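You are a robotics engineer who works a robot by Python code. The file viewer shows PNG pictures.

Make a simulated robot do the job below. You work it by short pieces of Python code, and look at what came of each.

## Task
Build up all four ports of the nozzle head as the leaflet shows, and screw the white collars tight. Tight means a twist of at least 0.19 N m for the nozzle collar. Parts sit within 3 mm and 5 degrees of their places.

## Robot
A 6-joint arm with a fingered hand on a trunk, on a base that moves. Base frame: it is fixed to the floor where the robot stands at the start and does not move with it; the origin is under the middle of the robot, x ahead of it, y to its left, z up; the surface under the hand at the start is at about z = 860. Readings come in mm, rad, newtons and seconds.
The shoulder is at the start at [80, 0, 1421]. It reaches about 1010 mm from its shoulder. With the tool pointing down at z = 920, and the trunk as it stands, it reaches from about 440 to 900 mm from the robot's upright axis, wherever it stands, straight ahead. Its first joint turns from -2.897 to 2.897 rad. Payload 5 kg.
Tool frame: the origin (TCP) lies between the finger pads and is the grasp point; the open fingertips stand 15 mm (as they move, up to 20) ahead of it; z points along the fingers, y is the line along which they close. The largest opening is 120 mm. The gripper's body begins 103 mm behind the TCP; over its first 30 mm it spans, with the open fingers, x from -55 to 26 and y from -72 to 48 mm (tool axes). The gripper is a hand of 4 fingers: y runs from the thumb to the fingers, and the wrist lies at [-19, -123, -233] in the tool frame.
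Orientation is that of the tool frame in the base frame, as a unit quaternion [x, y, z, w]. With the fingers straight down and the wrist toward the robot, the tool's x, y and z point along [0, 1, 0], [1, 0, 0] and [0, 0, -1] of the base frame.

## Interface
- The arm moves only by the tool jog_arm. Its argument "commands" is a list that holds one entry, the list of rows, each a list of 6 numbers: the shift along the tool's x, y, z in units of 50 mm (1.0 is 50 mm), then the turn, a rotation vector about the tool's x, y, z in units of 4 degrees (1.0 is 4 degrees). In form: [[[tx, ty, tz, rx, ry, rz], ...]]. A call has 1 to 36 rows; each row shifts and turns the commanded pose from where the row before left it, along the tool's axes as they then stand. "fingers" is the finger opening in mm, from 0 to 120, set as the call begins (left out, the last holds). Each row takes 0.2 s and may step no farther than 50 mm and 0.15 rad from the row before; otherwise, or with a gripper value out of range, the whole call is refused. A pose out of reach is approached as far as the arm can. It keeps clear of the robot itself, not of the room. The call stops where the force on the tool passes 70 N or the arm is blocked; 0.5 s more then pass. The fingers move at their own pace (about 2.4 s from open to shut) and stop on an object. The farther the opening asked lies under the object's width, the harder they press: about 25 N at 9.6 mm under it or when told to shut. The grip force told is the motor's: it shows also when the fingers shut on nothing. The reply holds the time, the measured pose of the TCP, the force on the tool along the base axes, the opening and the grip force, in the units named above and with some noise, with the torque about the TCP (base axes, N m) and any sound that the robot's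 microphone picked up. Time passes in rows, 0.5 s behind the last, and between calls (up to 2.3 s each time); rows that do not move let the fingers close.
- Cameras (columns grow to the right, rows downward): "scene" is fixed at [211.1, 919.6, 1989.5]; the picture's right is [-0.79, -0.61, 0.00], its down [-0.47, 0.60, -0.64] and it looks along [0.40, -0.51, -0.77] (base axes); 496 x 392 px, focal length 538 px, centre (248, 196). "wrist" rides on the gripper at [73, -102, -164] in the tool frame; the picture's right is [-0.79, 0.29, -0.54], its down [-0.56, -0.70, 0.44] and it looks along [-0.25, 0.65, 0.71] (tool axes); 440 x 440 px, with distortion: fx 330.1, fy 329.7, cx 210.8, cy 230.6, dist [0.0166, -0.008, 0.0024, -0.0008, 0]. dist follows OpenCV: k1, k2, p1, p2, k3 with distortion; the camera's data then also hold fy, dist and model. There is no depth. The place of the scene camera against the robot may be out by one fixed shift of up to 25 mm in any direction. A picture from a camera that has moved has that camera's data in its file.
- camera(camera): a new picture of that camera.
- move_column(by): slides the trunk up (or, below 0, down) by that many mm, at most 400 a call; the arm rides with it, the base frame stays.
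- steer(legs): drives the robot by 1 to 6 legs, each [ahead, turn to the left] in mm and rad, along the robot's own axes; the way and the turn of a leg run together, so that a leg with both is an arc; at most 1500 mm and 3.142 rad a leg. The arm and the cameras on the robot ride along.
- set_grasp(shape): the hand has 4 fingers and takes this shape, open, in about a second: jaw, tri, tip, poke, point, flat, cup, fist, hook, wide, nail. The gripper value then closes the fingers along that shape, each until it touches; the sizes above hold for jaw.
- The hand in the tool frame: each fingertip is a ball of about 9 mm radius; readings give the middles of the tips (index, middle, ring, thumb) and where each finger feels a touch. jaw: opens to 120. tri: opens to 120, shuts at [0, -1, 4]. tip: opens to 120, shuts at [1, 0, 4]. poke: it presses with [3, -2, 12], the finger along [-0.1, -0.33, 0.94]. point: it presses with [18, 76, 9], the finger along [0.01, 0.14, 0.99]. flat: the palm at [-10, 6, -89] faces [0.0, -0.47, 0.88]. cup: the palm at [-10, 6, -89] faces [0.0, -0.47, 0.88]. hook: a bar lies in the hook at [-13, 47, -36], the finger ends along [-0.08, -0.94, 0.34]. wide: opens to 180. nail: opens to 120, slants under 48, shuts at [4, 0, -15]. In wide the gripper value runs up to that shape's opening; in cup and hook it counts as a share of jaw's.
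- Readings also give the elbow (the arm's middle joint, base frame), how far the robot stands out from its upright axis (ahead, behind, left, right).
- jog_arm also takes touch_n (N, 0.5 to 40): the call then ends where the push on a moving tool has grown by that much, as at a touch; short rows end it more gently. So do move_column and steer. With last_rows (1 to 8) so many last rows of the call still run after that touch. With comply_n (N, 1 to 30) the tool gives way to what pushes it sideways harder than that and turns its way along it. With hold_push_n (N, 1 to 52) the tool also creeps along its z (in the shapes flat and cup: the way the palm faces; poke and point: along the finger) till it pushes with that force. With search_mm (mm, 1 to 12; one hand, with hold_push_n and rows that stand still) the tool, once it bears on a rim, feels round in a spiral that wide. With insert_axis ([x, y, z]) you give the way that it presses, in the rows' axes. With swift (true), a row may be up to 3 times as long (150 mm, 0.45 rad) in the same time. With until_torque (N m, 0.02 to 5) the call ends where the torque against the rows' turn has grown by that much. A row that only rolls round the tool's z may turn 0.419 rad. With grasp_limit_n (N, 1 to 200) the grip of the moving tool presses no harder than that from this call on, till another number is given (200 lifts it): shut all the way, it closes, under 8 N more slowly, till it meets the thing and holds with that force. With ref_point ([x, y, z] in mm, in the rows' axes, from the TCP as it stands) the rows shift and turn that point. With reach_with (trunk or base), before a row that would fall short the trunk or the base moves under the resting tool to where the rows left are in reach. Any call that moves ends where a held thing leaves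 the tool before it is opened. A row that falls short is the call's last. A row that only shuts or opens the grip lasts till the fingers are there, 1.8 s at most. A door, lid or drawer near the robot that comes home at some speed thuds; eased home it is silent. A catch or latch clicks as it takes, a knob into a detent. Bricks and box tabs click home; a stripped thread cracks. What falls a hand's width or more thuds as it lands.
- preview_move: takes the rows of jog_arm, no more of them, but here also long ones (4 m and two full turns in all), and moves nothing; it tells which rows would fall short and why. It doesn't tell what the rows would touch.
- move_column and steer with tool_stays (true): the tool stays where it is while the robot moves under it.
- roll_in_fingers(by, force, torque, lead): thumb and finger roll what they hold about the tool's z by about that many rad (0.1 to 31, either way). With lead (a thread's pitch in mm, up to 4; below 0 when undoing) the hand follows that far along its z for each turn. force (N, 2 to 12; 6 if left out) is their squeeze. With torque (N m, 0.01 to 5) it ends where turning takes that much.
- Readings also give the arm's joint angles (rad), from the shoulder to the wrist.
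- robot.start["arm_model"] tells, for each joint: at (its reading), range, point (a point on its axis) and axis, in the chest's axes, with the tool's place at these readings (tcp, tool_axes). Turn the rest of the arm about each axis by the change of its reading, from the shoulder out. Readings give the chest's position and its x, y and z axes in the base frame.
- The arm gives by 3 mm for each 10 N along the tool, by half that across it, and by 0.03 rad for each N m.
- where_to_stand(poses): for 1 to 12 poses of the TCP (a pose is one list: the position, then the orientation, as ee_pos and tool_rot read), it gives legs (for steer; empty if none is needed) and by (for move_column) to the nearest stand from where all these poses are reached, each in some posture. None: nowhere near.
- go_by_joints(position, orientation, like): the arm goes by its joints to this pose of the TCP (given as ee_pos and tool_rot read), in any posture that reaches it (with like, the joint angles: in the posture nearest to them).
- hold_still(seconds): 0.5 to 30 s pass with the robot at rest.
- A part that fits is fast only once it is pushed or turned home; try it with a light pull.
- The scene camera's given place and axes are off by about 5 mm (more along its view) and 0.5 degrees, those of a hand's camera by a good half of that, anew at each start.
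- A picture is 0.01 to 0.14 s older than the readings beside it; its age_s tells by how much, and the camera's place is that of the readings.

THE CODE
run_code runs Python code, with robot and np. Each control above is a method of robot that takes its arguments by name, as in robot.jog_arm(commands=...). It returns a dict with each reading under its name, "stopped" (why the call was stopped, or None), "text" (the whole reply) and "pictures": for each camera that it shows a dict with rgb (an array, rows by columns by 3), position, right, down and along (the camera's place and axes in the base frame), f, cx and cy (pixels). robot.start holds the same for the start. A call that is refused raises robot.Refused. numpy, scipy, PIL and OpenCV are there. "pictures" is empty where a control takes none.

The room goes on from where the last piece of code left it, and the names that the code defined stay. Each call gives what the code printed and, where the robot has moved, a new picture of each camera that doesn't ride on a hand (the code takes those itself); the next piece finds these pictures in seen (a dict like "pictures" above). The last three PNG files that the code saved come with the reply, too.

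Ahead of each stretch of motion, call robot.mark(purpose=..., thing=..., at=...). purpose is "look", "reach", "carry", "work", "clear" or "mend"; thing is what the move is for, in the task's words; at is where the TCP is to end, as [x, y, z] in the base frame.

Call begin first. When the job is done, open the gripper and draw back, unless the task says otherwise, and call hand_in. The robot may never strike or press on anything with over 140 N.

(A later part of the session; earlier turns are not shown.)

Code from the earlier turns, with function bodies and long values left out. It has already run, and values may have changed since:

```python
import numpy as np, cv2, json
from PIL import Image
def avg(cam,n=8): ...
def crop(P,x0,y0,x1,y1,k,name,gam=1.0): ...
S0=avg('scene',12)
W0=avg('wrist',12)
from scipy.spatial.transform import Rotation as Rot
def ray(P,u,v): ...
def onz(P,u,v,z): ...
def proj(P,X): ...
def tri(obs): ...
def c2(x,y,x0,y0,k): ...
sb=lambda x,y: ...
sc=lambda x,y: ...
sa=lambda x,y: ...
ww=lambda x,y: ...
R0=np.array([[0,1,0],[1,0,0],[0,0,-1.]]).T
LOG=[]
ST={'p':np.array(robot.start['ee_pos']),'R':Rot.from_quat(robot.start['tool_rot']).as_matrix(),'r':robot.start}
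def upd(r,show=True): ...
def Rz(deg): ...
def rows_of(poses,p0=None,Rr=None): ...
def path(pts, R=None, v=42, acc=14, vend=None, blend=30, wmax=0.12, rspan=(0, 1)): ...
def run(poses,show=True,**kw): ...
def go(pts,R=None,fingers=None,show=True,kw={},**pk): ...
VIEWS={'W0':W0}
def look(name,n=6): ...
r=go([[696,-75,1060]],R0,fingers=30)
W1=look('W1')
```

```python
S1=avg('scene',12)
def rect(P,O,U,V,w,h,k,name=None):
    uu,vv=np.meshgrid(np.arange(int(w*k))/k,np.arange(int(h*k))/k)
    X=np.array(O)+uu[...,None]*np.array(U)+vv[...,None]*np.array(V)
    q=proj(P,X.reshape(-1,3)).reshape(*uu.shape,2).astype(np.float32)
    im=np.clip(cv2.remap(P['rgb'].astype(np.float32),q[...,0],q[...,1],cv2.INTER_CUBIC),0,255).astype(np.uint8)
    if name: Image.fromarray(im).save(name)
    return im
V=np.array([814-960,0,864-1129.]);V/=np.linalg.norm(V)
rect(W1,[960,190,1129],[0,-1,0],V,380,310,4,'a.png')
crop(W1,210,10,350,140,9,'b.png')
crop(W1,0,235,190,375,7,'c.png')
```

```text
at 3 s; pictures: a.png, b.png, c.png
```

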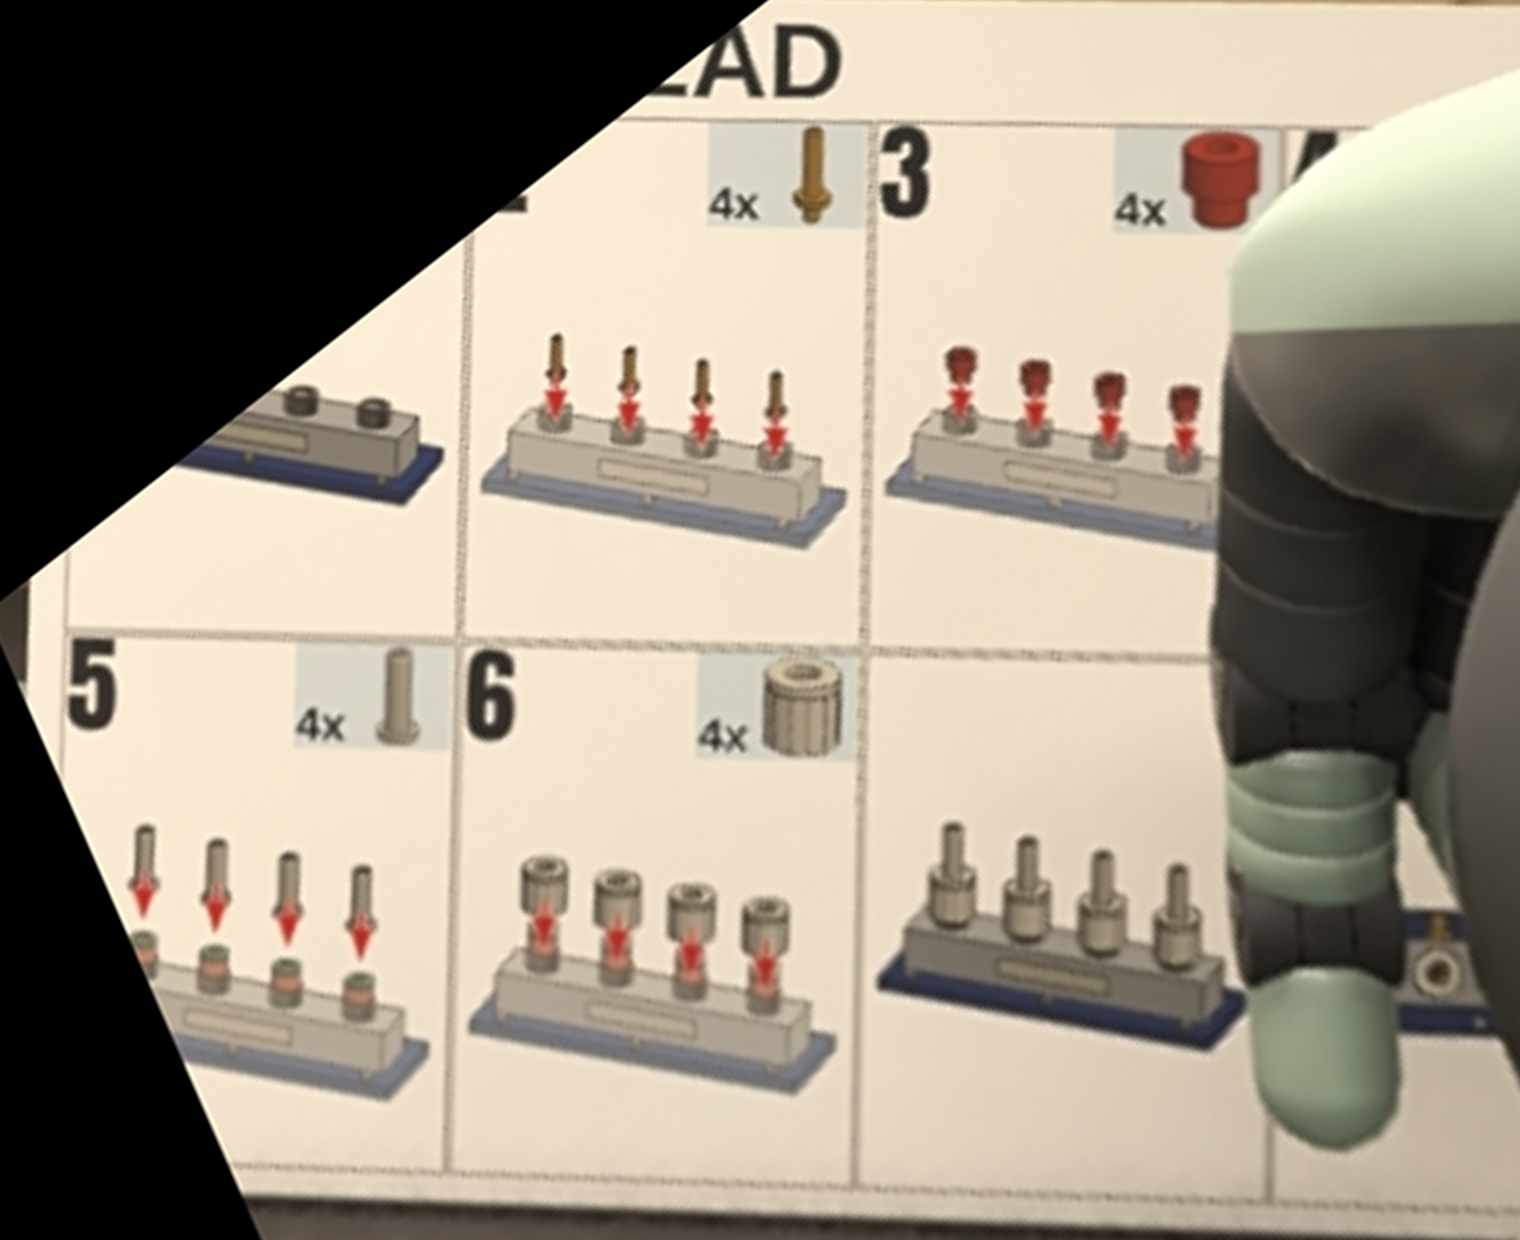

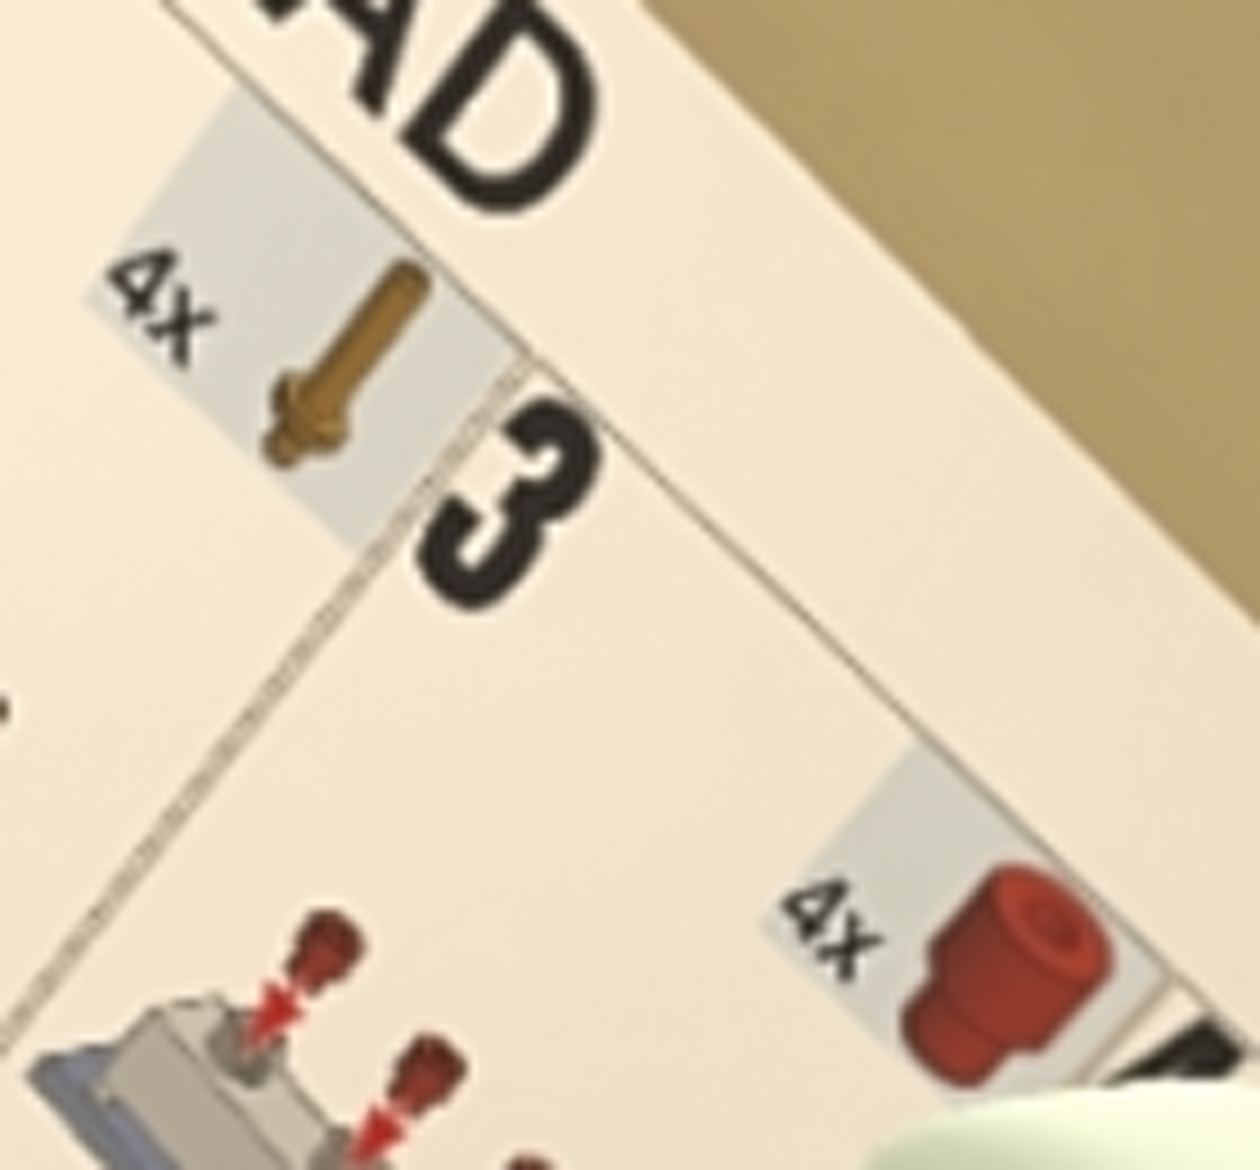

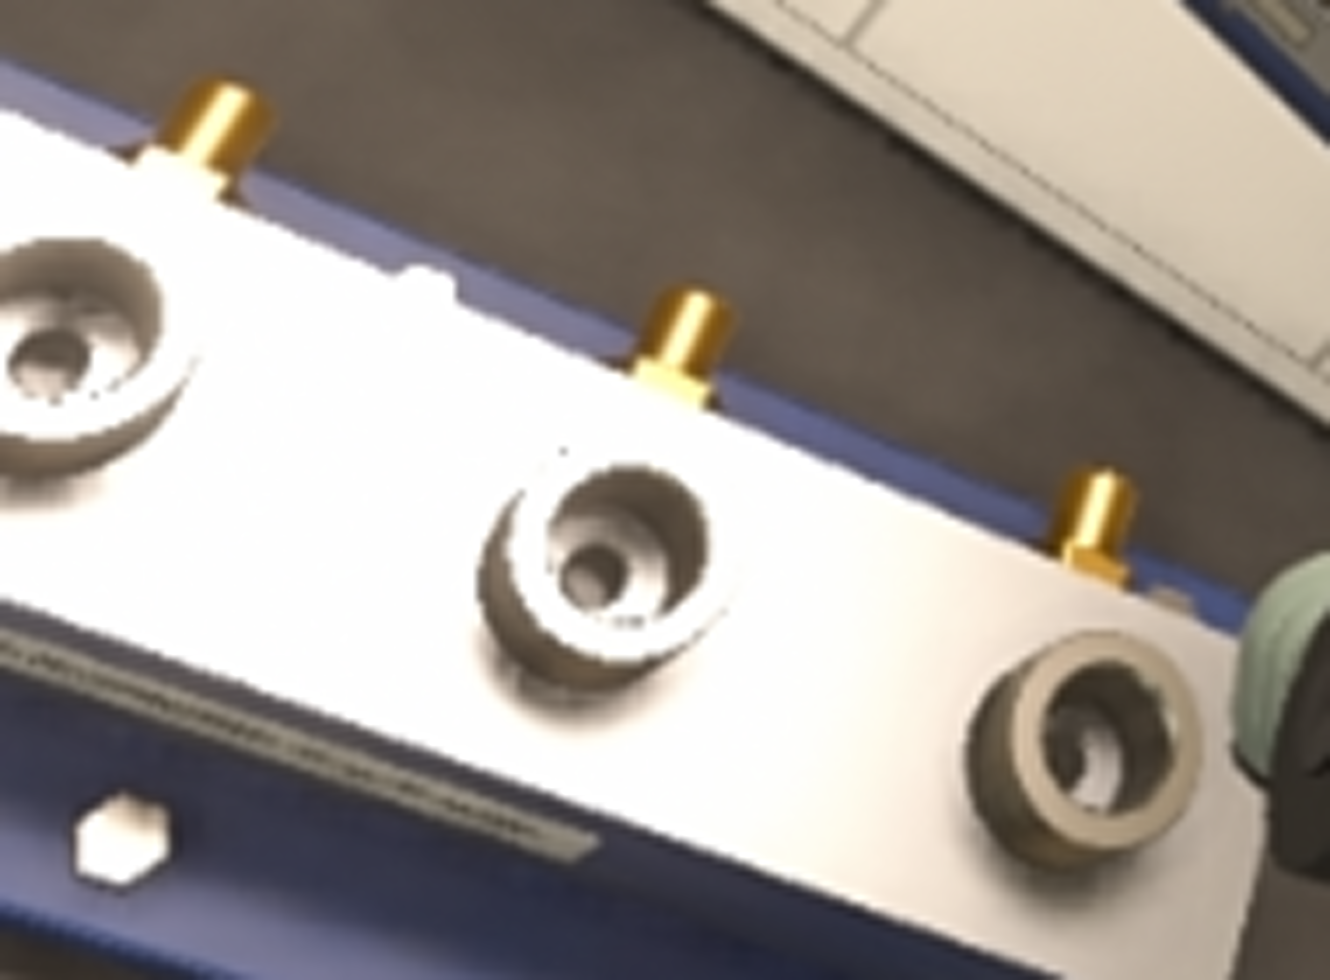

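```python
from scipy.optimize import least_squares
from scipy.ndimage import map_coordinates, gaussian_filter
VIEWS['S0']=S0; VIEWS['S1']=S1
CAL={'w':np.zeros(6),'s':np.zeros(6)}
def cam(P,cal=None):
    cal=CAL if cal is None else cal
    c=cal['w'] if 'dist' in P else cal['s']
    M=np.c_[P['right'],P['down'],P['along']]; U,_,Vt=np.linalg.svd(M); M=U@Vt
    Q=dict(P); Q['position']=P['position']+M@c[:3]; M=M@Rot.from_rotvec(np.radians(c[3:6])).as_matrix()
    Q['right'],Q['down'],Q['along']=M.T; return Q
crop(S1,315,20,430,140,9,'a.png')
crop(S1,265,120,365,230,10,'b.png')
crop(W0,200,320,420,440,6,'c.png')
```

```text
at 3 s; pictures: a.png, b.png, c.png
```

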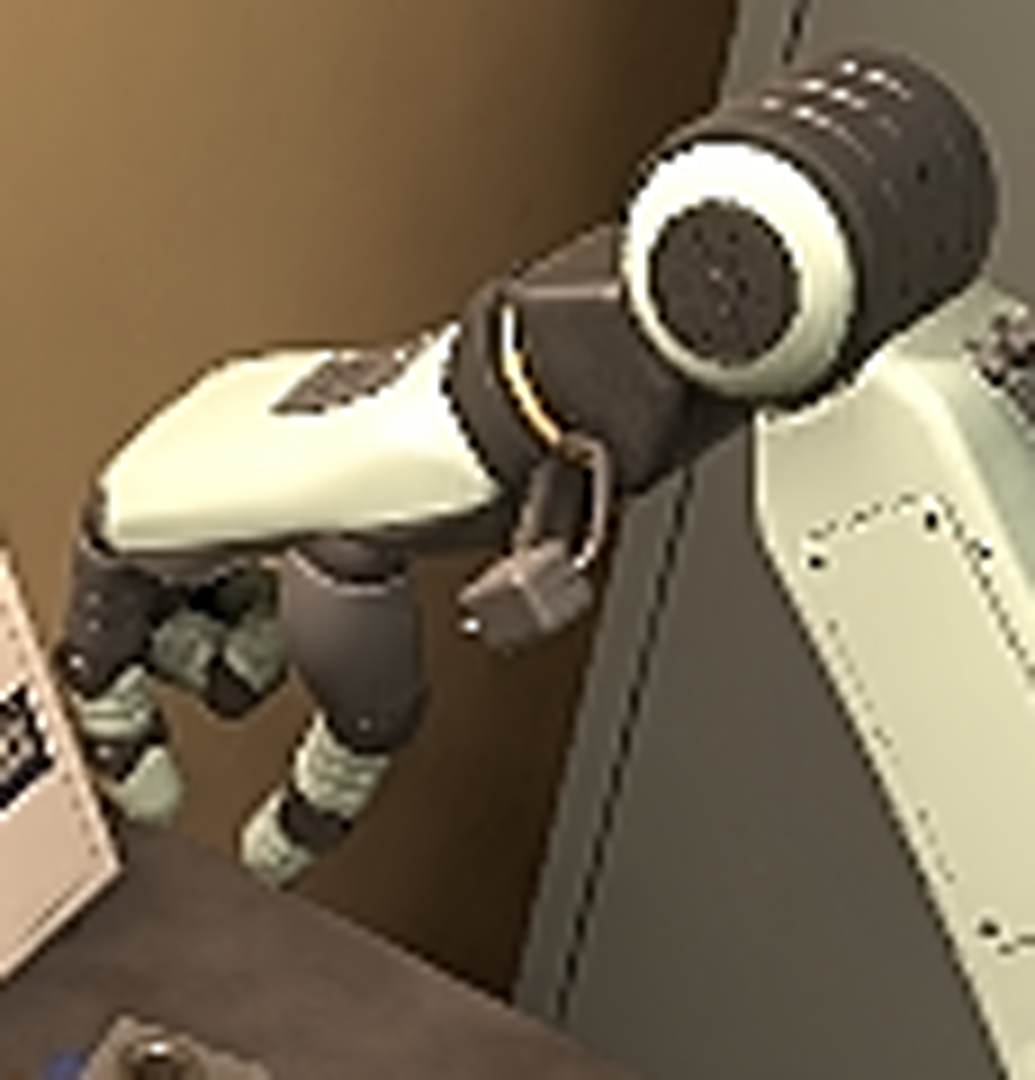

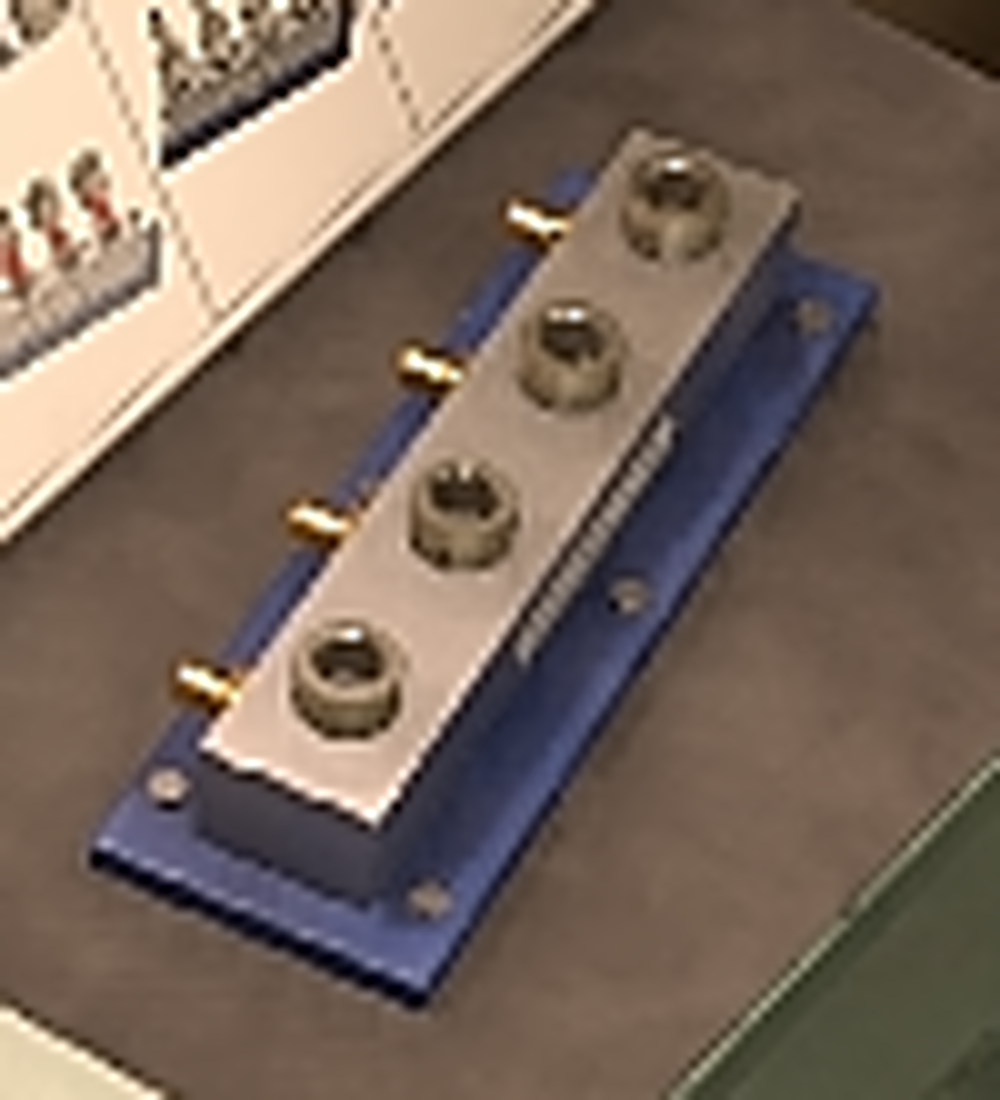

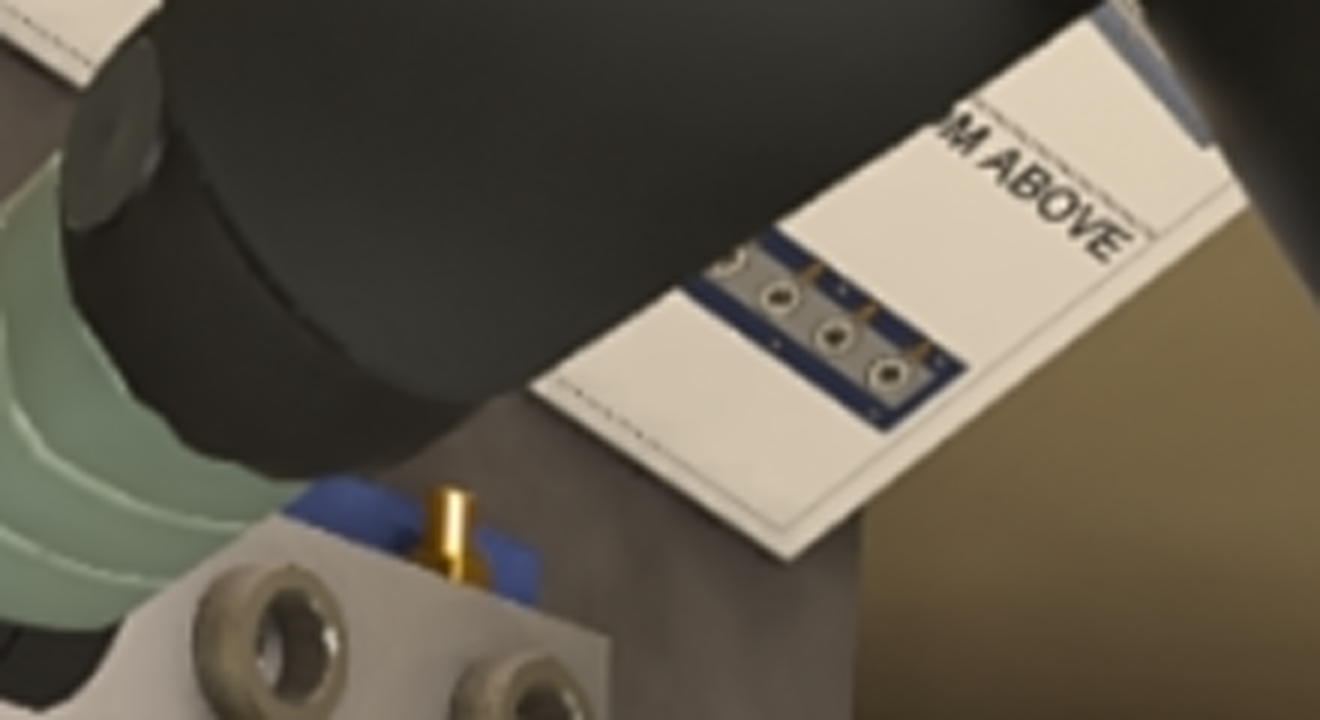

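```python
w0a=lambda x,y:c2(x,y,0,90,6); w0c=lambda x,y:c2(x,y,60,320,5); w0d=lambda x,y:c2(x,y,200,320,6); w1c=lambda x,y:c2(x,y,0,235,7); w1=lambda x,y:c2(x,y,0,0,2.5); w0b=lambda x,y:c2(x,y,110,170,7)
OBS=[]
def ob(n,*a):
    for v,p in zip(a[::2],a[1::2]): OBS.append((n,v,p))
ob('trayA','S0',sb(730,53),'W0',w0a(899,506))
ob('trayB','S0',sb(1341,398),'W0',ww(40,759))
ob('colA','S0',sb(708,129),'W0',w0a(660,378))
ob('noz1','S0',sb(840,168),'W0',w0a(549,532))
ob('noz2','S0',sb(685,318),'W0',w0a(89,238))
ob('redA','S0',sb(532,276),'W0',w0a(295,117))
ob('redB','S0',sb(1097,269),'W0',w0a(406,1079))
ob('colB','S0',sb(1042,365),'W0',w0a(38,956))
ob('port1','S0',sc(349,657),'W0',w0c(437,366))
ob('port2','S0',sc(464,489),'W1',w1c(72,322))
ob('port3','S0',sc(573,331),'W1',w1c(627,550),'W0',w0d(296,641))
ob('port4','S0',sc(677,180),'W1',w1c(1106,740))
ob('leafTL','S0',sa(48,550),'W0',ww(533,178))
ob('leafBL','S0',sa(385,1238),'W0',w0b(65,715))
ob('blueA','S0',sc(90,850),'W0',w0c(232,110))
ob('blueB','S0',sc(425,990),'W0',w0c(48,577))
ob('boltA','S0',sc(168,786),'W0',w0c(321,181))
ob('boltB','S0',sc(428,899),'W0',w0c(191,555))
ob('boltC','S0',sc(628,596),'W1',w1c(124,838))
ob('boltD','S0',sc(812,315),'W1',w1(364,993))
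ob('blkA','S0',sc(203,745),'W0',w0c(307,197))
ob('blkB','S0',sc(376,823),'W0',w0c(220,464))
ob('blkC','S0',sc(800,190),'W1',w1(435,955))
ob('blkD','S0',sc(636,127),'W0',w0d(611,638))
ob('fit4','W0',w0d(452,497),'W1',w1c(1106,482))
ob('g5','W0',w0b(540,222),'W1',w1(46,54))
ob('g56','W0',w0b(533,982),'W1',w1(117,473))
ob('g56t','W0',w0b(940,535),'W1',w1(272,230))
PT={}
def bundle(extra=None,verbose=True):
    names=sorted({o[0] for o in OBS}); idx={n:i for i,n in enumerate(names)}
    x0=np.r_[CAL['w'],CAL['s'],np.concatenate([PT[n] if n in PT else tri([(cam(VIEWS[v]),*p) for m,v,p in OBS if m==n])[0] for n in names])]
    def f(x,raw=False):
        cal={'w':x[:6],'s':x[6:12]}; X=x[12:].reshape(-1,3); C={v:cam(VIEWS[v],cal) for v in {o[1] for o in OBS}}
        r=[(proj(C[v],X[idx[n]])[0]-p)/0.4 for n,v,p in OBS]
        if raw: return np.array(r)*.4
        e=extra(cal,{n:X[i] for n,i in idx.items()},C) if extra else []
        return np.r_[np.concatenate(r),x[:3]/[1.5,1.5,2.5],x[3:6]/.3,x[6:9]/15,x[9:12]/.5,e]
    s=least_squares(f,x0,loss='soft_l1'); x=s.x; CAL['w'],CAL['s']=x[:6],x[6:12]
    for n,i in idx.items(): PT[n]=x[12+3*i:15+3*i]
    r=f(x,True); print('rms',r.std(),CAL)
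    if verbose:
        for n in names: print(n,PT[n],[(v,np.round(rr,1).tolist()) for (m,v,p),rr in zip(OBS,r) if m==n])
bundle()
```

```text
rms 0.22922125471912408 {'w': array([ 0.  ,  0.02, -0.09, -0.05,  0.05, -0.35]), 's': array([-3.39, -0.57,  1.97,  0.14, -0.16,  0.24])}
blkA [704.99 140.01 911.7 ] [('S0', [-0.3, -0.1]), ('W0', [-0.0, 0.1])]
blkB [654.1  130.72 907.62] [('S0', [0.3, 0.0]), ('W0', [-0.0, -0.1])]
blkC [ 691.12 -138.28  909.3 ] [('S0', [-0.3, -0.1]), ('W1', [-0.0, 0.1])]
blkD [ 743.52 -135.83  906.14] [('S0', [0.1, -0.1]), ('W0', [-0.1, -0.0])]
blueA [727.92 155.34 865.71] [('S0', [-0.1, -0.0]), ('W0', [-0.0, 0.0])]
blueB [629.01 143.04 869.29] [('S0', [-0.3, -0.0]), ('W0', [0.0, 0.1])]
boltA [721.44 128.74 872.06] [('S0', [-0.1, -0.0]), ('W0', [-0.0, 0.0])]
boltB [642.42 118.4  872.83] [('S0', [0.5, 0.0]), ('W0', [-0.0, -0.1])]
boltC [659.28  -3.94 874.09] [('S0', [-0.1, -0.0]), ('W1', [-0.0, 0.0])]
boltD [ 676.27 -130.03  873.88] [('S0', [-0.2, -0.1]), ('W1', [-0.0, 0.1])]
colA [944.69 292.57 914.75] [('S0', [-0.0, -0.1]), ('W0', [-0.0, 0.0])]
colB [745.71 304.4  914.66] [('S0', [-0.1, -0.1]), ('W0', [-0.0, 0.0])]
fit4 [758.66 -93.79 894.81] [('W0', [0.4, -0.6]), ('W1', [-0.2, 0.3])]
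g5 [884.47 173.69 987.71] [('W0', [-0.7, 0.5]), ('W1', [0.3, -0.3])]
g56 [817.68  76.16 874.13] [('W0', [0.3, -0.3]), ('W1', [-0.2, 0.2])]
g56t [883.25  75.08 987.13] [('W0', [0.7, -0.5]), ('W1', [-0.4, 0.3])]
leafBL [819.59 185.88 861.13] [('S0', [0.2, 0.2]), ('W0', [0.1, -0.1])]
leafTL [ 971.07  180.76 1125.42] [('S0', [-0.0, 0.1]), ('W0', [0.0, -0.0])]
noz1 [871.79 285.4  933.55] [('S0', [-0.1, -0.1]), ('W0', [-0.0, 0.0])]
noz2 [868.44 386.23 932.9 ] [('S0', [0.1, 0.1]), ('W0', [0.0, -0.1])]
port1 [683.71 102.48 927.01] [('S0', [0.2, 0.0]), ('W0', [-0.0, -0.1])]
port2 [692.9   34.49 927.59] [('S0', [0.2, 0.1]), ('W1', [0.0, -0.0])]
port3 [701.47 -32.44 928.52] [('S0', [0.1, 0.3]), ('W1', [0.2, -0.6]), ('W0', [-0.2, 1.2])]
port4 [709.41 -98.94 931.38] [('S0', [0.2, 0.1]), ('W1', [0.0, -0.1])]
redA [955.9  393.93 902.56] [('S0', [-0.0, -0.1]), ('W0', [-0.0, 0.0])]
redB [765.53 242.71 902.77] [('S0', [-0.1, -0.1]), ('W0', [-0.0, 0.1])]
trayA [994.71 228.86 876.05] [('S0', [0.0, 0.0]), ('W0', [0.0, -0.0])]
trayB [653.51 216.22 872.96] [('S0', [-0.0, -0.0]), ('W0', [-0.0, 0.0])]
at 3 s; pictures: none, as the robot has not moved
```

```python
C=cam(S1)
for n,p,z in [('trayC',sb(697,1165),874),('trayD',sb(43,688),874),('b1',sb(1193,446),877),('b2',sb(1049,611),877),('b3',sb(894,792),877),('b4',sb(726,986),877),
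 ('b1t',sb(1195,397),906),('b2t',sb(1047,563),906),('b3t',sb(889,743),906),('b4t',sb(717,941),906),
 ('r3',sb(826,486),902),('r4',sb(555,662),902),('g1',sb(1151,534),878),('g2',sb(816,663),878),('g3',sb(646,578),884),('g4',sb(131,651),878),
 ('n3',sb(519,481),933),('n4',sb(339,658),933),('c3',sb(627,789),914.5),('c4',sb(269,523),914.5),('peg2',sb(931,528),882),('peg3',sb(776,704),882),('peg4',sb(604,889),882)]:
    print(n,onz(C,*p,z))
rect(C,[1020,680,876],[0,-1,0],[-1,0,0],480,400,3,'a.png')
crop(S1,150,245,205,290,22,'b.png')
```

```text
trayC [638.09 637.87 874.  ]
trayD [981.09 651.07 874.  ]
b1 [686.73 277.32 877.  ]
b2 [683.52 378.48 877.  ]
b3 [679.36 480.11 877.  ]
b4 [675.81 580.68 877.  ]
b1t [688.83 273.64 906.  ]
b2t [686.07 375.45 906.  ]
b3t [682.57 476.6  906.  ]
b4t [678.5  578.31 906.  ]
r3 [782.89 399.27 902.  ]
r4 [811.74 527.3  902.  ]
g1 [673.18 324.03 878.  ]
g2 [741.69 455.09 878.  ]
g3 [820.3  469.53 884.  ]
g4 [963.78 619.07 878.  ]
n3 [865.11 486.85 933.  ]
n4 [861.3  587.57 933.  ]
c3 [744.17 555.38 914.5 ]
c4 [941.48 555.1  914.5 ]
peg2 [745.16 379.11 882.  ]
peg3 [739.82 480.62 882.  ]
peg4 [737.38 580.95 882.  ]
at 3 s; pictures: a.png, b.png
```

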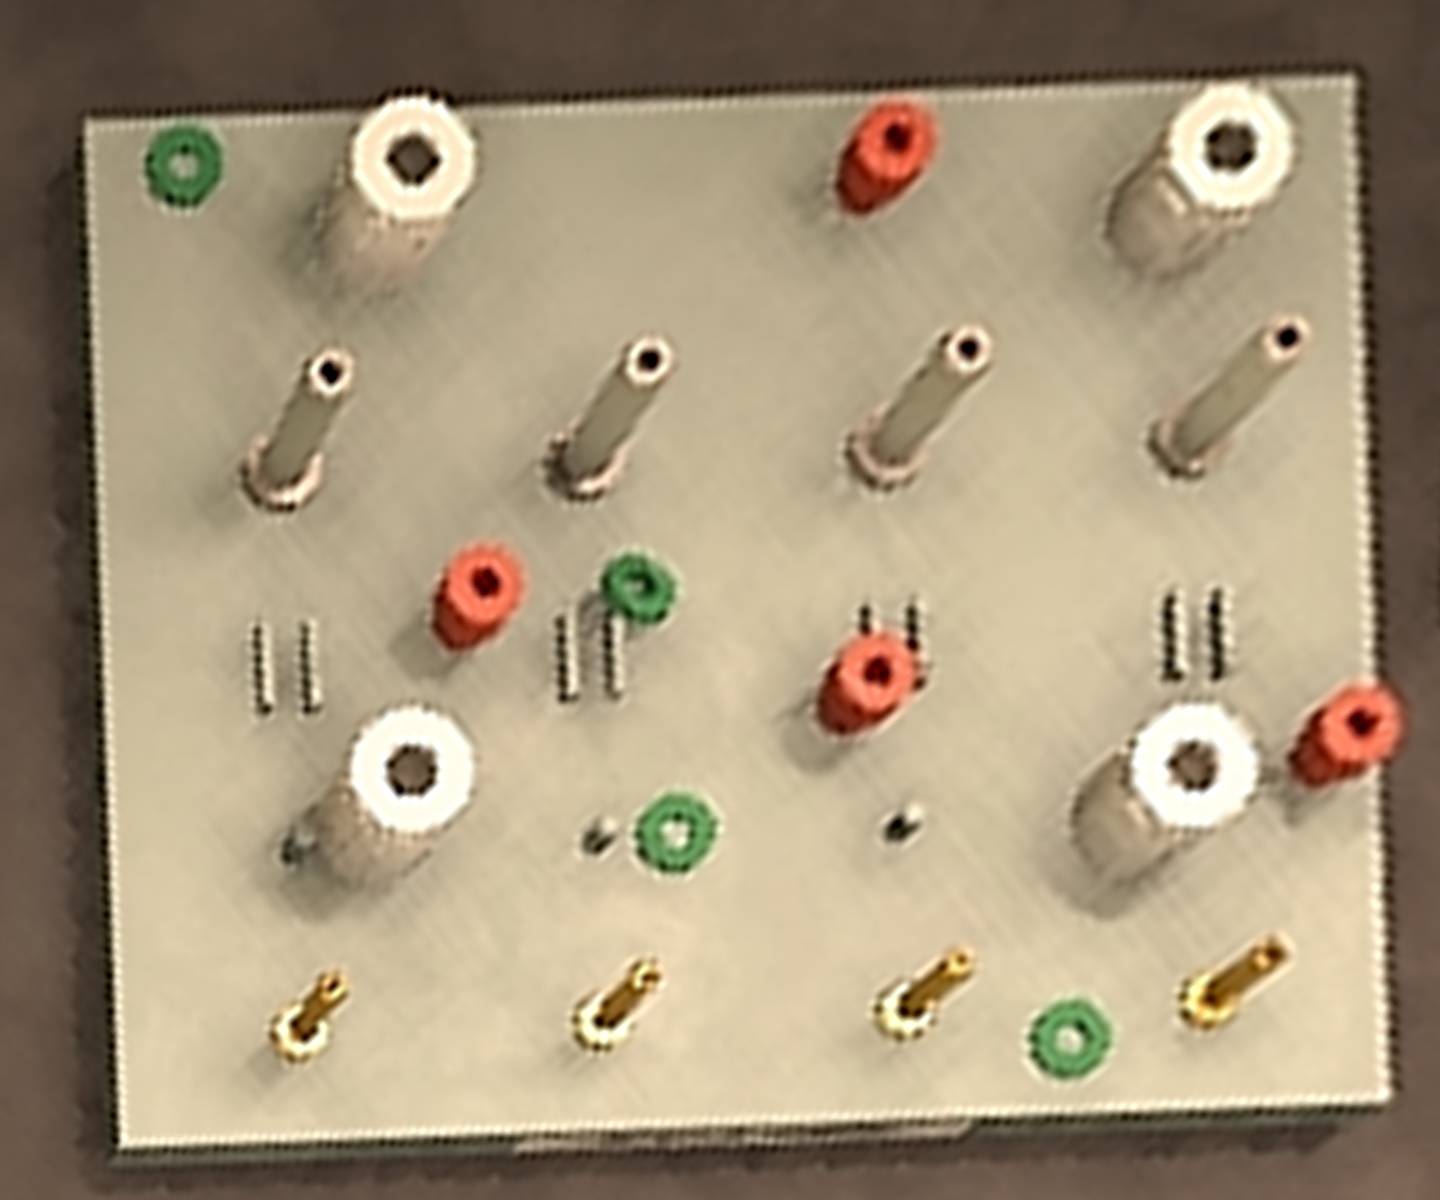

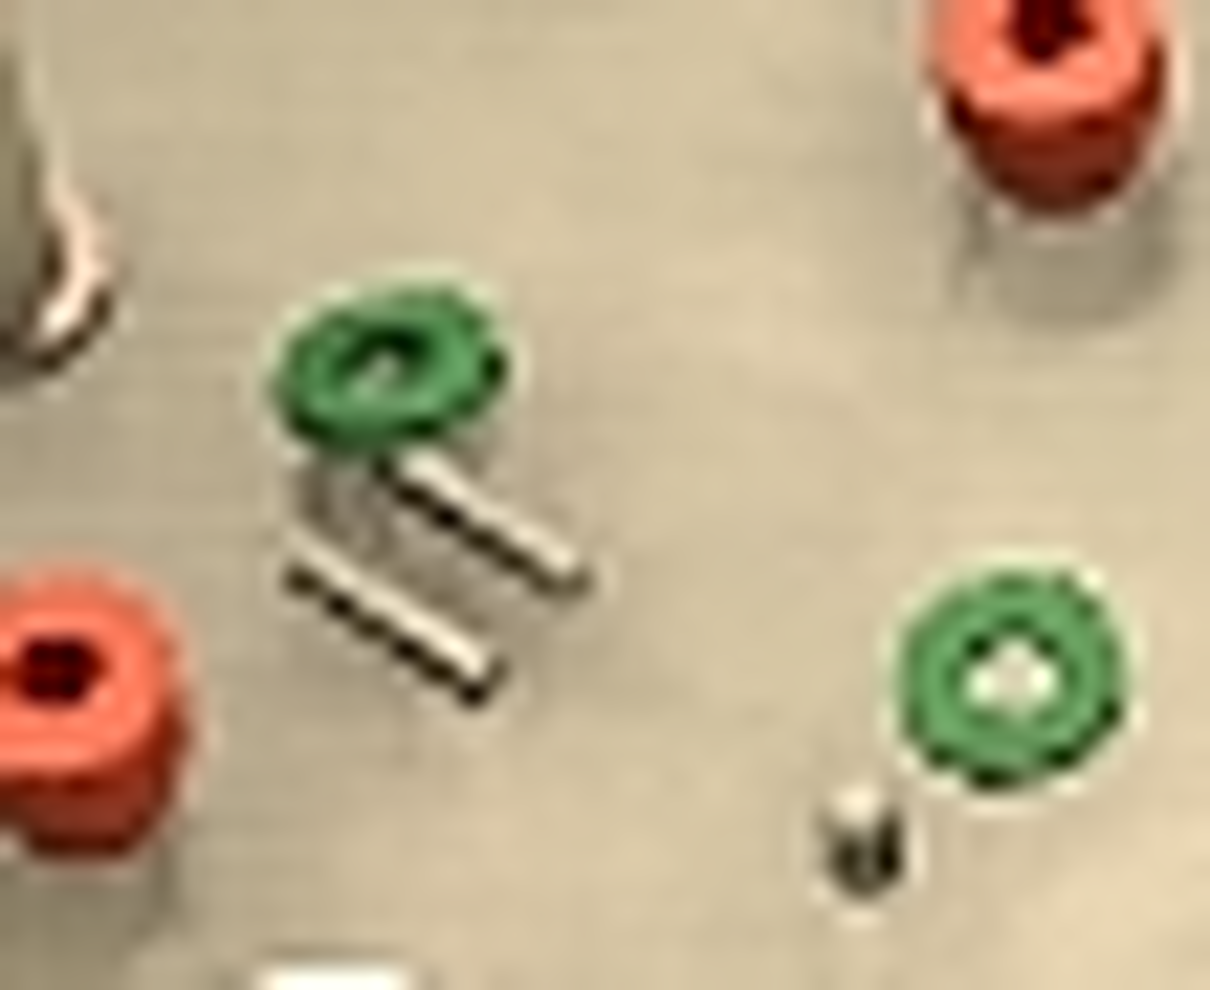

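```python
s3=lambda x,y:c2(x,y,0,0,3)
for n,p,z in [('front1',s3(1165,520),860),('front2',s3(540,1170),860),('backL',s3(53,832),860),('floorR',s3(1078,895),0),('base',s3(1350,997),250),('base',s3(1230,1040),250),('base',s3(1160,1140),250)]:
    print(n,onz(C,*p,z))
def q(R): return Rot.from_matrix(R).as_quat().tolist()
poses=[[964,619,880]+q(Rz(25)),[956,394,900]+q(Rz(0)),[941,555,900]+q(Rz(10)),[945,292,900]+q(Rz(0)),[709,-99,930]+q(Rz(0)),[684,102,930]+q(Rz(0)),[673,324,880]+q(Rz(0)),[686,277,900]+q(Rz(0)),[709,-99,1060]+q(Rz(0)),[684,102,1060]+q(Rz(0)),[675,580,900]+q(Rz(0))]
r=robot.where_to_stand(poses=poses); print(r['text'])
crop(S1,170,160,496,392,4,'a.png',0.7)
```

```text
front1 [ 540.65 -140.49  860.  ]
front2 [590.62 679.35 860.  ]
backL [1091.43  717.25  860.  ]
floorR [ 545.39 -244.63    0.  ]
base [ 186.74 -174.09  250.  ]
base [272.42 -41.29 250.  ]
base [279.7 110.5 250. ]
legs: [[0.0, 1.03], [437.3, 0.0], [0.0, -1.03]]
by: 0.0
at 3 s; pictures: scene, a.png
```

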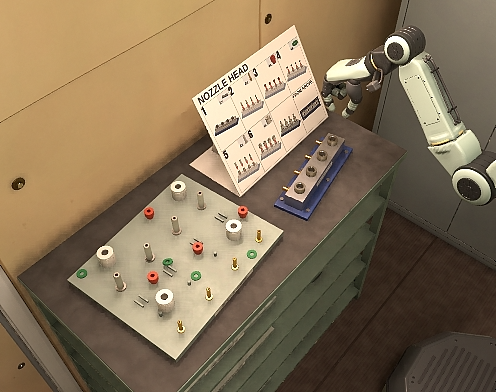

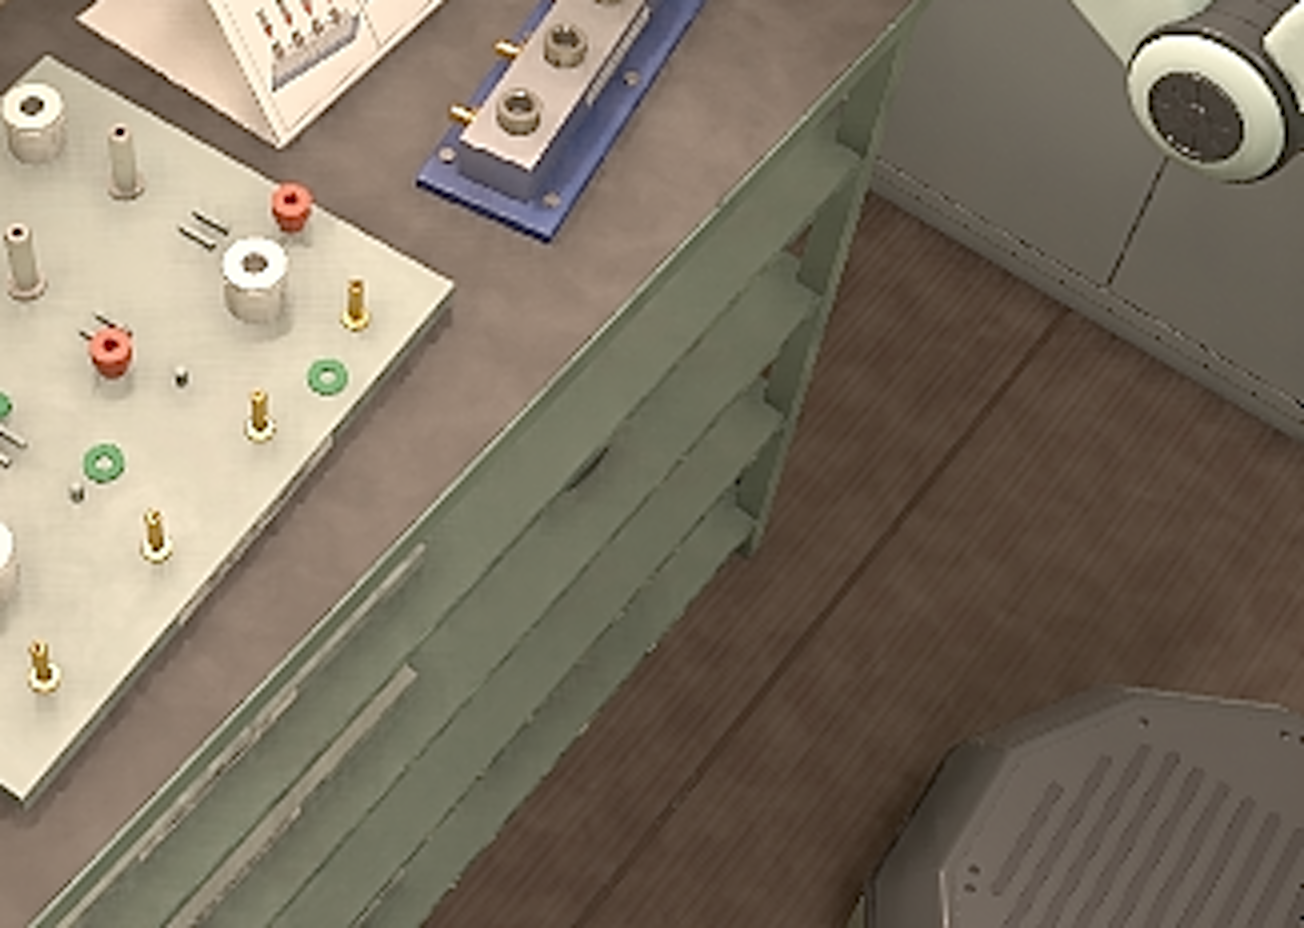

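```python
AM=robot.start['arm_model']; J=[0,1,3,4,5,6]
def fk(qv,base=(0,0,0),dz=0):
    T=np.eye(4); pts=[]
    for j,a in zip(J,qv):
        ax=np.array(AM['axis'][j]); ax=ax/np.linalg.norm(ax); p=np.array(AM['point'][j]); pts.append((T@np.r_[p,1])[:3])
        Rr=Rot.from_rotvec(ax*(a-AM['at'][j])).as_matrix(); E=np.eye(4); E[:3,:3]=Rr; E[:3,3]=p-Rr@p; T=T@E
    B=Rot.from_euler('z',base[2]).as_matrix(); o=np.array([base[0],base[1],1420.9+dz])
    return B@(T@np.r_[AM['tcp'],1])[:3]+o, B@T[:3,:3]@np.array(AM['tool_axes']).T, [B@p+o for p in pts]
LO=np.array([AM['range'][j][0] for j in J]); HI=np.array([AM['range'][j][1] for j in J])
def ik(p,R,base,dz=0,q0=None):
    if q0 is None:
        q0=np.array([AM['at'][j] for j in J]); q0[0]=-(np.arctan2(p[1]-base[1],p[0]-base[0])-base[2])
    def f(x):
        a,b,_=fk(x,base,dz); return np.r_[a-p,200*Rot.from_matrix(b@R.T).as_rotvec()]
    s=least_squares(f,np.clip(q0,LO+1e-3,HI-1e-3),bounds=(LO,HI)); return s.x,np.linalg.norm(s.fun)
tests=[([964,619,880],25),([964,619,880],0),([964,619,990],25),([956,394,900],0),([941,555,900],0),([709,-99,930],7),([709,-99,1080],7),([709,-99,940],37),([709,-99,940],-30),([684,102,930],7),([673,324,880],0),([686,277,1060],0),([675,580,900],0)]
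for base,dz in [((180,280,0.),0),((180,330,0.),0),((180,280,0.),-80)]:
    print(base,dz)
    for p,y in tests:
        x,e=ik(np.array(p,float),Rz(y),base,dz); print('  ',p,y,x,round(e,1),'elbow',fk(x,base,dz)[2][2].round())
```

```text
(180, 280, 0.0) 0
   [964, 619, 880] 25 [-0.42  0.81  0.72  0.01 -0.88 -0.02] 0.0 elbow [ 553.  411. 1167.]
   [964, 619, 880] 0 [-0.5   0.83  0.67 -0.36 -0.95  0.63] 0.0 elbow [ 546.  437. 1175.]
   [964, 619, 990] 25 [-0.42  0.81  1.04  0.01 -1.2  -0.02] 0.0 elbow [ 553.  411. 1168.]
   [956, 394, 900] 0 [-0.16  0.54  1.27 -0.11 -1.17  0.17] 0.0 elbow [ 498.  319. 1091.]
   [941, 555, 900] 0 [-0.43  0.63  1.1  -0.28 -1.15  0.47] 0.0 elbow [ 507.  393. 1116.]
   [709, -99, 930] 7 [ 0.9   0.42  1.56  0.54 -1.6  -0.9 ] 0.0 elbow [ 385.  123. 1065.]
   [709, -99, 1080] 7 [ 0.9   0.59  1.76  0.57 -1.91 -0.7 ] 0.0 elbow [ 421.   78. 1104.]
   [709, -99, 940] 37 [ 0.91  0.59  1.3   0.67 -1.82 -1.36] 0.0 elbow [ 417.   76. 1103.]
   [709, -99, 940] -30 [ 0.79  0.3   1.78  0.16 -1.45 -0.23] 0.0 elbow [ 370.  170. 1043.]
   [684, 102, 930] 7 [ 0.61  0.06  2.07  0.41 -1.61 -0.6 ] 0.0 elbow [ 311.  245. 1017.]
   [673, 324, 880] 0 [-0.08 -0.18  2.16 -0.05 -1.34  0.08] 0.0 elbow [ 224.  277. 1014.]
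   [686, 277, 1060] 0 [ 0.07  0.14  2.46  0.05 -1.95 -0.04] 0.0 elbow [ 354.  273. 1023.]
   [675, 580, 900] 0 [-0.76  0.11  1.91 -0.43 -1.53  0.67] 0.0 elbow [ 319.  337. 1020.]
(180, 330, 0.0) 0
   [964, 619, 880] 25 [-0.35  0.72  0.87  0.06 -0.96 -0.11] 0.0 elbow [ 541.  432. 1142.]
   [964, 619, 880] 0 [-0.43  0.73  0.87 -0.3  -1.02  0.52] 0.0 elbow [ 532.  456. 1143.]
   [964, 619, 990] 25 [-0.35  0.75  1.15  0.05 -1.26 -0.09] 0.0 elbow [ 547.  435. 1149.]
   [956, 394, 900] 0 [-0.08  0.52  1.3  -0.05 -1.18  0.08] 0.0 elbow [ 495.  348. 1087.]
   [941, 555, 900] 0 [-0.35  0.58  1.2  -0.23 -1.17  0.38] 0.0 elbow [ 499.  418. 1101.]
   [709, -99, 930] 7 [ 0.95  0.52  1.39  0.56 -1.57 -0.98] 0.0 elbow [ 396.  138. 1086.]
   [709, -99, 1080] 7 [ 0.95  0.67  1.6   0.59 -1.87 -0.78] 0.0 elbow [ 424.  100. 1125.]
   [709, -99, 940] 37 [ 0.96  0.7   1.09  0.66 -1.77 -1.46] 0.0 elbow [ 428.   90. 1135.]
   [709, -99, 940] -30 [ 0.86  0.38  1.65  0.2  -1.41 -0.3 ] 0.0 elbow [ 382.  189. 1057.]
   [684, 102, 930] 7 [ 0.71  0.13  1.98  0.46 -1.63 -0.69] 0.0 elbow [ 328.  271. 1022.]
   [673, 324, 880] 0 [ 0.09 -0.18  2.16  0.05 -1.34 -0.08] 0.0 elbow [ 224.  333. 1014.]
   [686, 277, 1060] 0 [ 0.23  0.15  2.43  0.15 -1.95 -0.13] 0.0 elbow [ 357.  307. 1024.]
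   [675, 580, 900] 0 [-0.67  0.03  2.01 -0.38 -1.51  0.59] 0.0 elbow [ 300.  362. 1015.]
(180, 280, 0.0) -80
   [964, 619, 880] 25 [-0.42  0.8   0.98  0.01 -1.12 -0.02] 0.0 elbow [ 550.  410. 1084.]
   [964, 619, 880] 0 [-0.5   0.81  0.94 -0.32 -1.19  0.54] 0.0 elbow [ 542.  435. 1089.]
   [964, 619, 990] 25 [-0.42  0.87  1.16  0.01 -1.38 -0.01] 0.0 elbow [ 567.  418. 1108.]
   [956, 394, 900] 0 [-0.16  0.58  1.43 -0.1  -1.37  0.15] 0.0 elbow [ 514.  322. 1023.]
   [941, 555, 900] 0 [-0.43  0.67  1.27 -0.26 -1.35  0.41] 0.0 elbow [ 517.  398. 1046.]
   [709, -99, 930] 7 [ 0.9   0.49  1.68  0.55 -1.77 -0.79] 0.0 elbow [ 401.  102. 1001.]
   [709, -99, 1080] 7 [ 0.91  0.7   1.81  0.63 -2.01 -0.6 ] 9.8 elbow [ 440.   50. 1054.]
   [709, -99, 940] 37 [ 0.91  0.65  1.43  0.71 -1.97 -1.24] 0.0 elbow [ 429.   61. 1040.]
   [709, -99, 940] -30 [ 0.79  0.39  1.9   0.16 -1.66 -0.2 ] 0.0 elbow [394. 145. 979.]
   [684, 102, 930] 7 [ 0.61  0.17  2.2   0.43 -1.83 -0.5 ] 0.0 elbow [347. 219. 946.]
   [673, 324, 880] 0 [-0.08 -0.09  2.33 -0.05 -1.6   0.07] 0.0 elbow [261. 280. 932.]
   [686, 277, 1060] 0 [ 0.09  0.22  2.57  0.08 -2.01 -0.03] 32.6 elbow [386. 269. 952.]
   [675, 580, 900] 0 [-0.76  0.19  2.06 -0.44 -1.74  0.58] 0.0 elbow [344. 361. 949.]
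at 3 s; pictures: none, as the robot has not moved
```

```python
robot.mark(purpose='reach',thing='brass stem 1',at=[687,277,905])
r=go([[690,100,1040],[687,277,985]],R0,fingers=24,blend=100)
W2=look('W2')
a=float(np.arctan2(290,170)); d=float(np.hypot(290,170))
r=upd(robot.steer(legs=[[0,a],[d,0],[0,-a]],tool_stays=True)); print(r['text'])
W3=look('W3')
crop(W2,0,0,440,440,2.5,'a.png');crop(W3,0,0,440,440,2.5,'b.png')
```

```text
t 6.0 p [686.8, 278.5, 985.3] rv [-0.24 -0.08  0.  ] F [-0.2, 0.5, -0.8] M [0.01, 0.01, 0.02] w 23.8 g 0.0 stop: None
    joints allow a turn about the tool's z of: [1.571, -2.094]
    cmd-meas [ 0.2 -1.5 -0.3] [0.24 0.08 0.  ]
t 30.1 p [687.3, 287.7, 985.6] rv [0.16 0.32 0.97] F [-0.9, -0.2, 0.2] M [0.03, 0.02, 0.01] w 23.8 g 0.1 stop: None
clock: 30.1
ee_pos: [687.3, 287.7, 985.6]
tool_rot: [0.701, 0.713, -0.001, -0.003]
contact_force: [-0.9, -0.2, 0.2]
moment: [0.03, 0.02, 0.01]
width: 23.8
gripper_force: 0.1
shape: tip
fingertips: [[0.9, 21.2, 5.5], [-12.2, -3.7, -55.9], [-33.1, -8.2, -65.0], [-0.4, -21.6, 2.8]]
joint angles: [0.082, 0.012, 0.0, 2.316, 0.052, -1.689, -0.059]
elbow: [290.7, 286.1, 1015.8]
trunk travel left (down, up): [-700.0, 140.0]
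robot x, y, heading: [170.0, 286.3, 0.017]
stands out: [570.0, 296.0, 338.0, 338.0]
chest position: [168.6, 286.6, 1420.5]
chest axes: [[0.9999, 0.0141, 0.0], [-0.0141, 0.9999, 0.0], [0.0, 0.0, 1.0]]
at 30 s; pictures: scene, a.png, b.png
```

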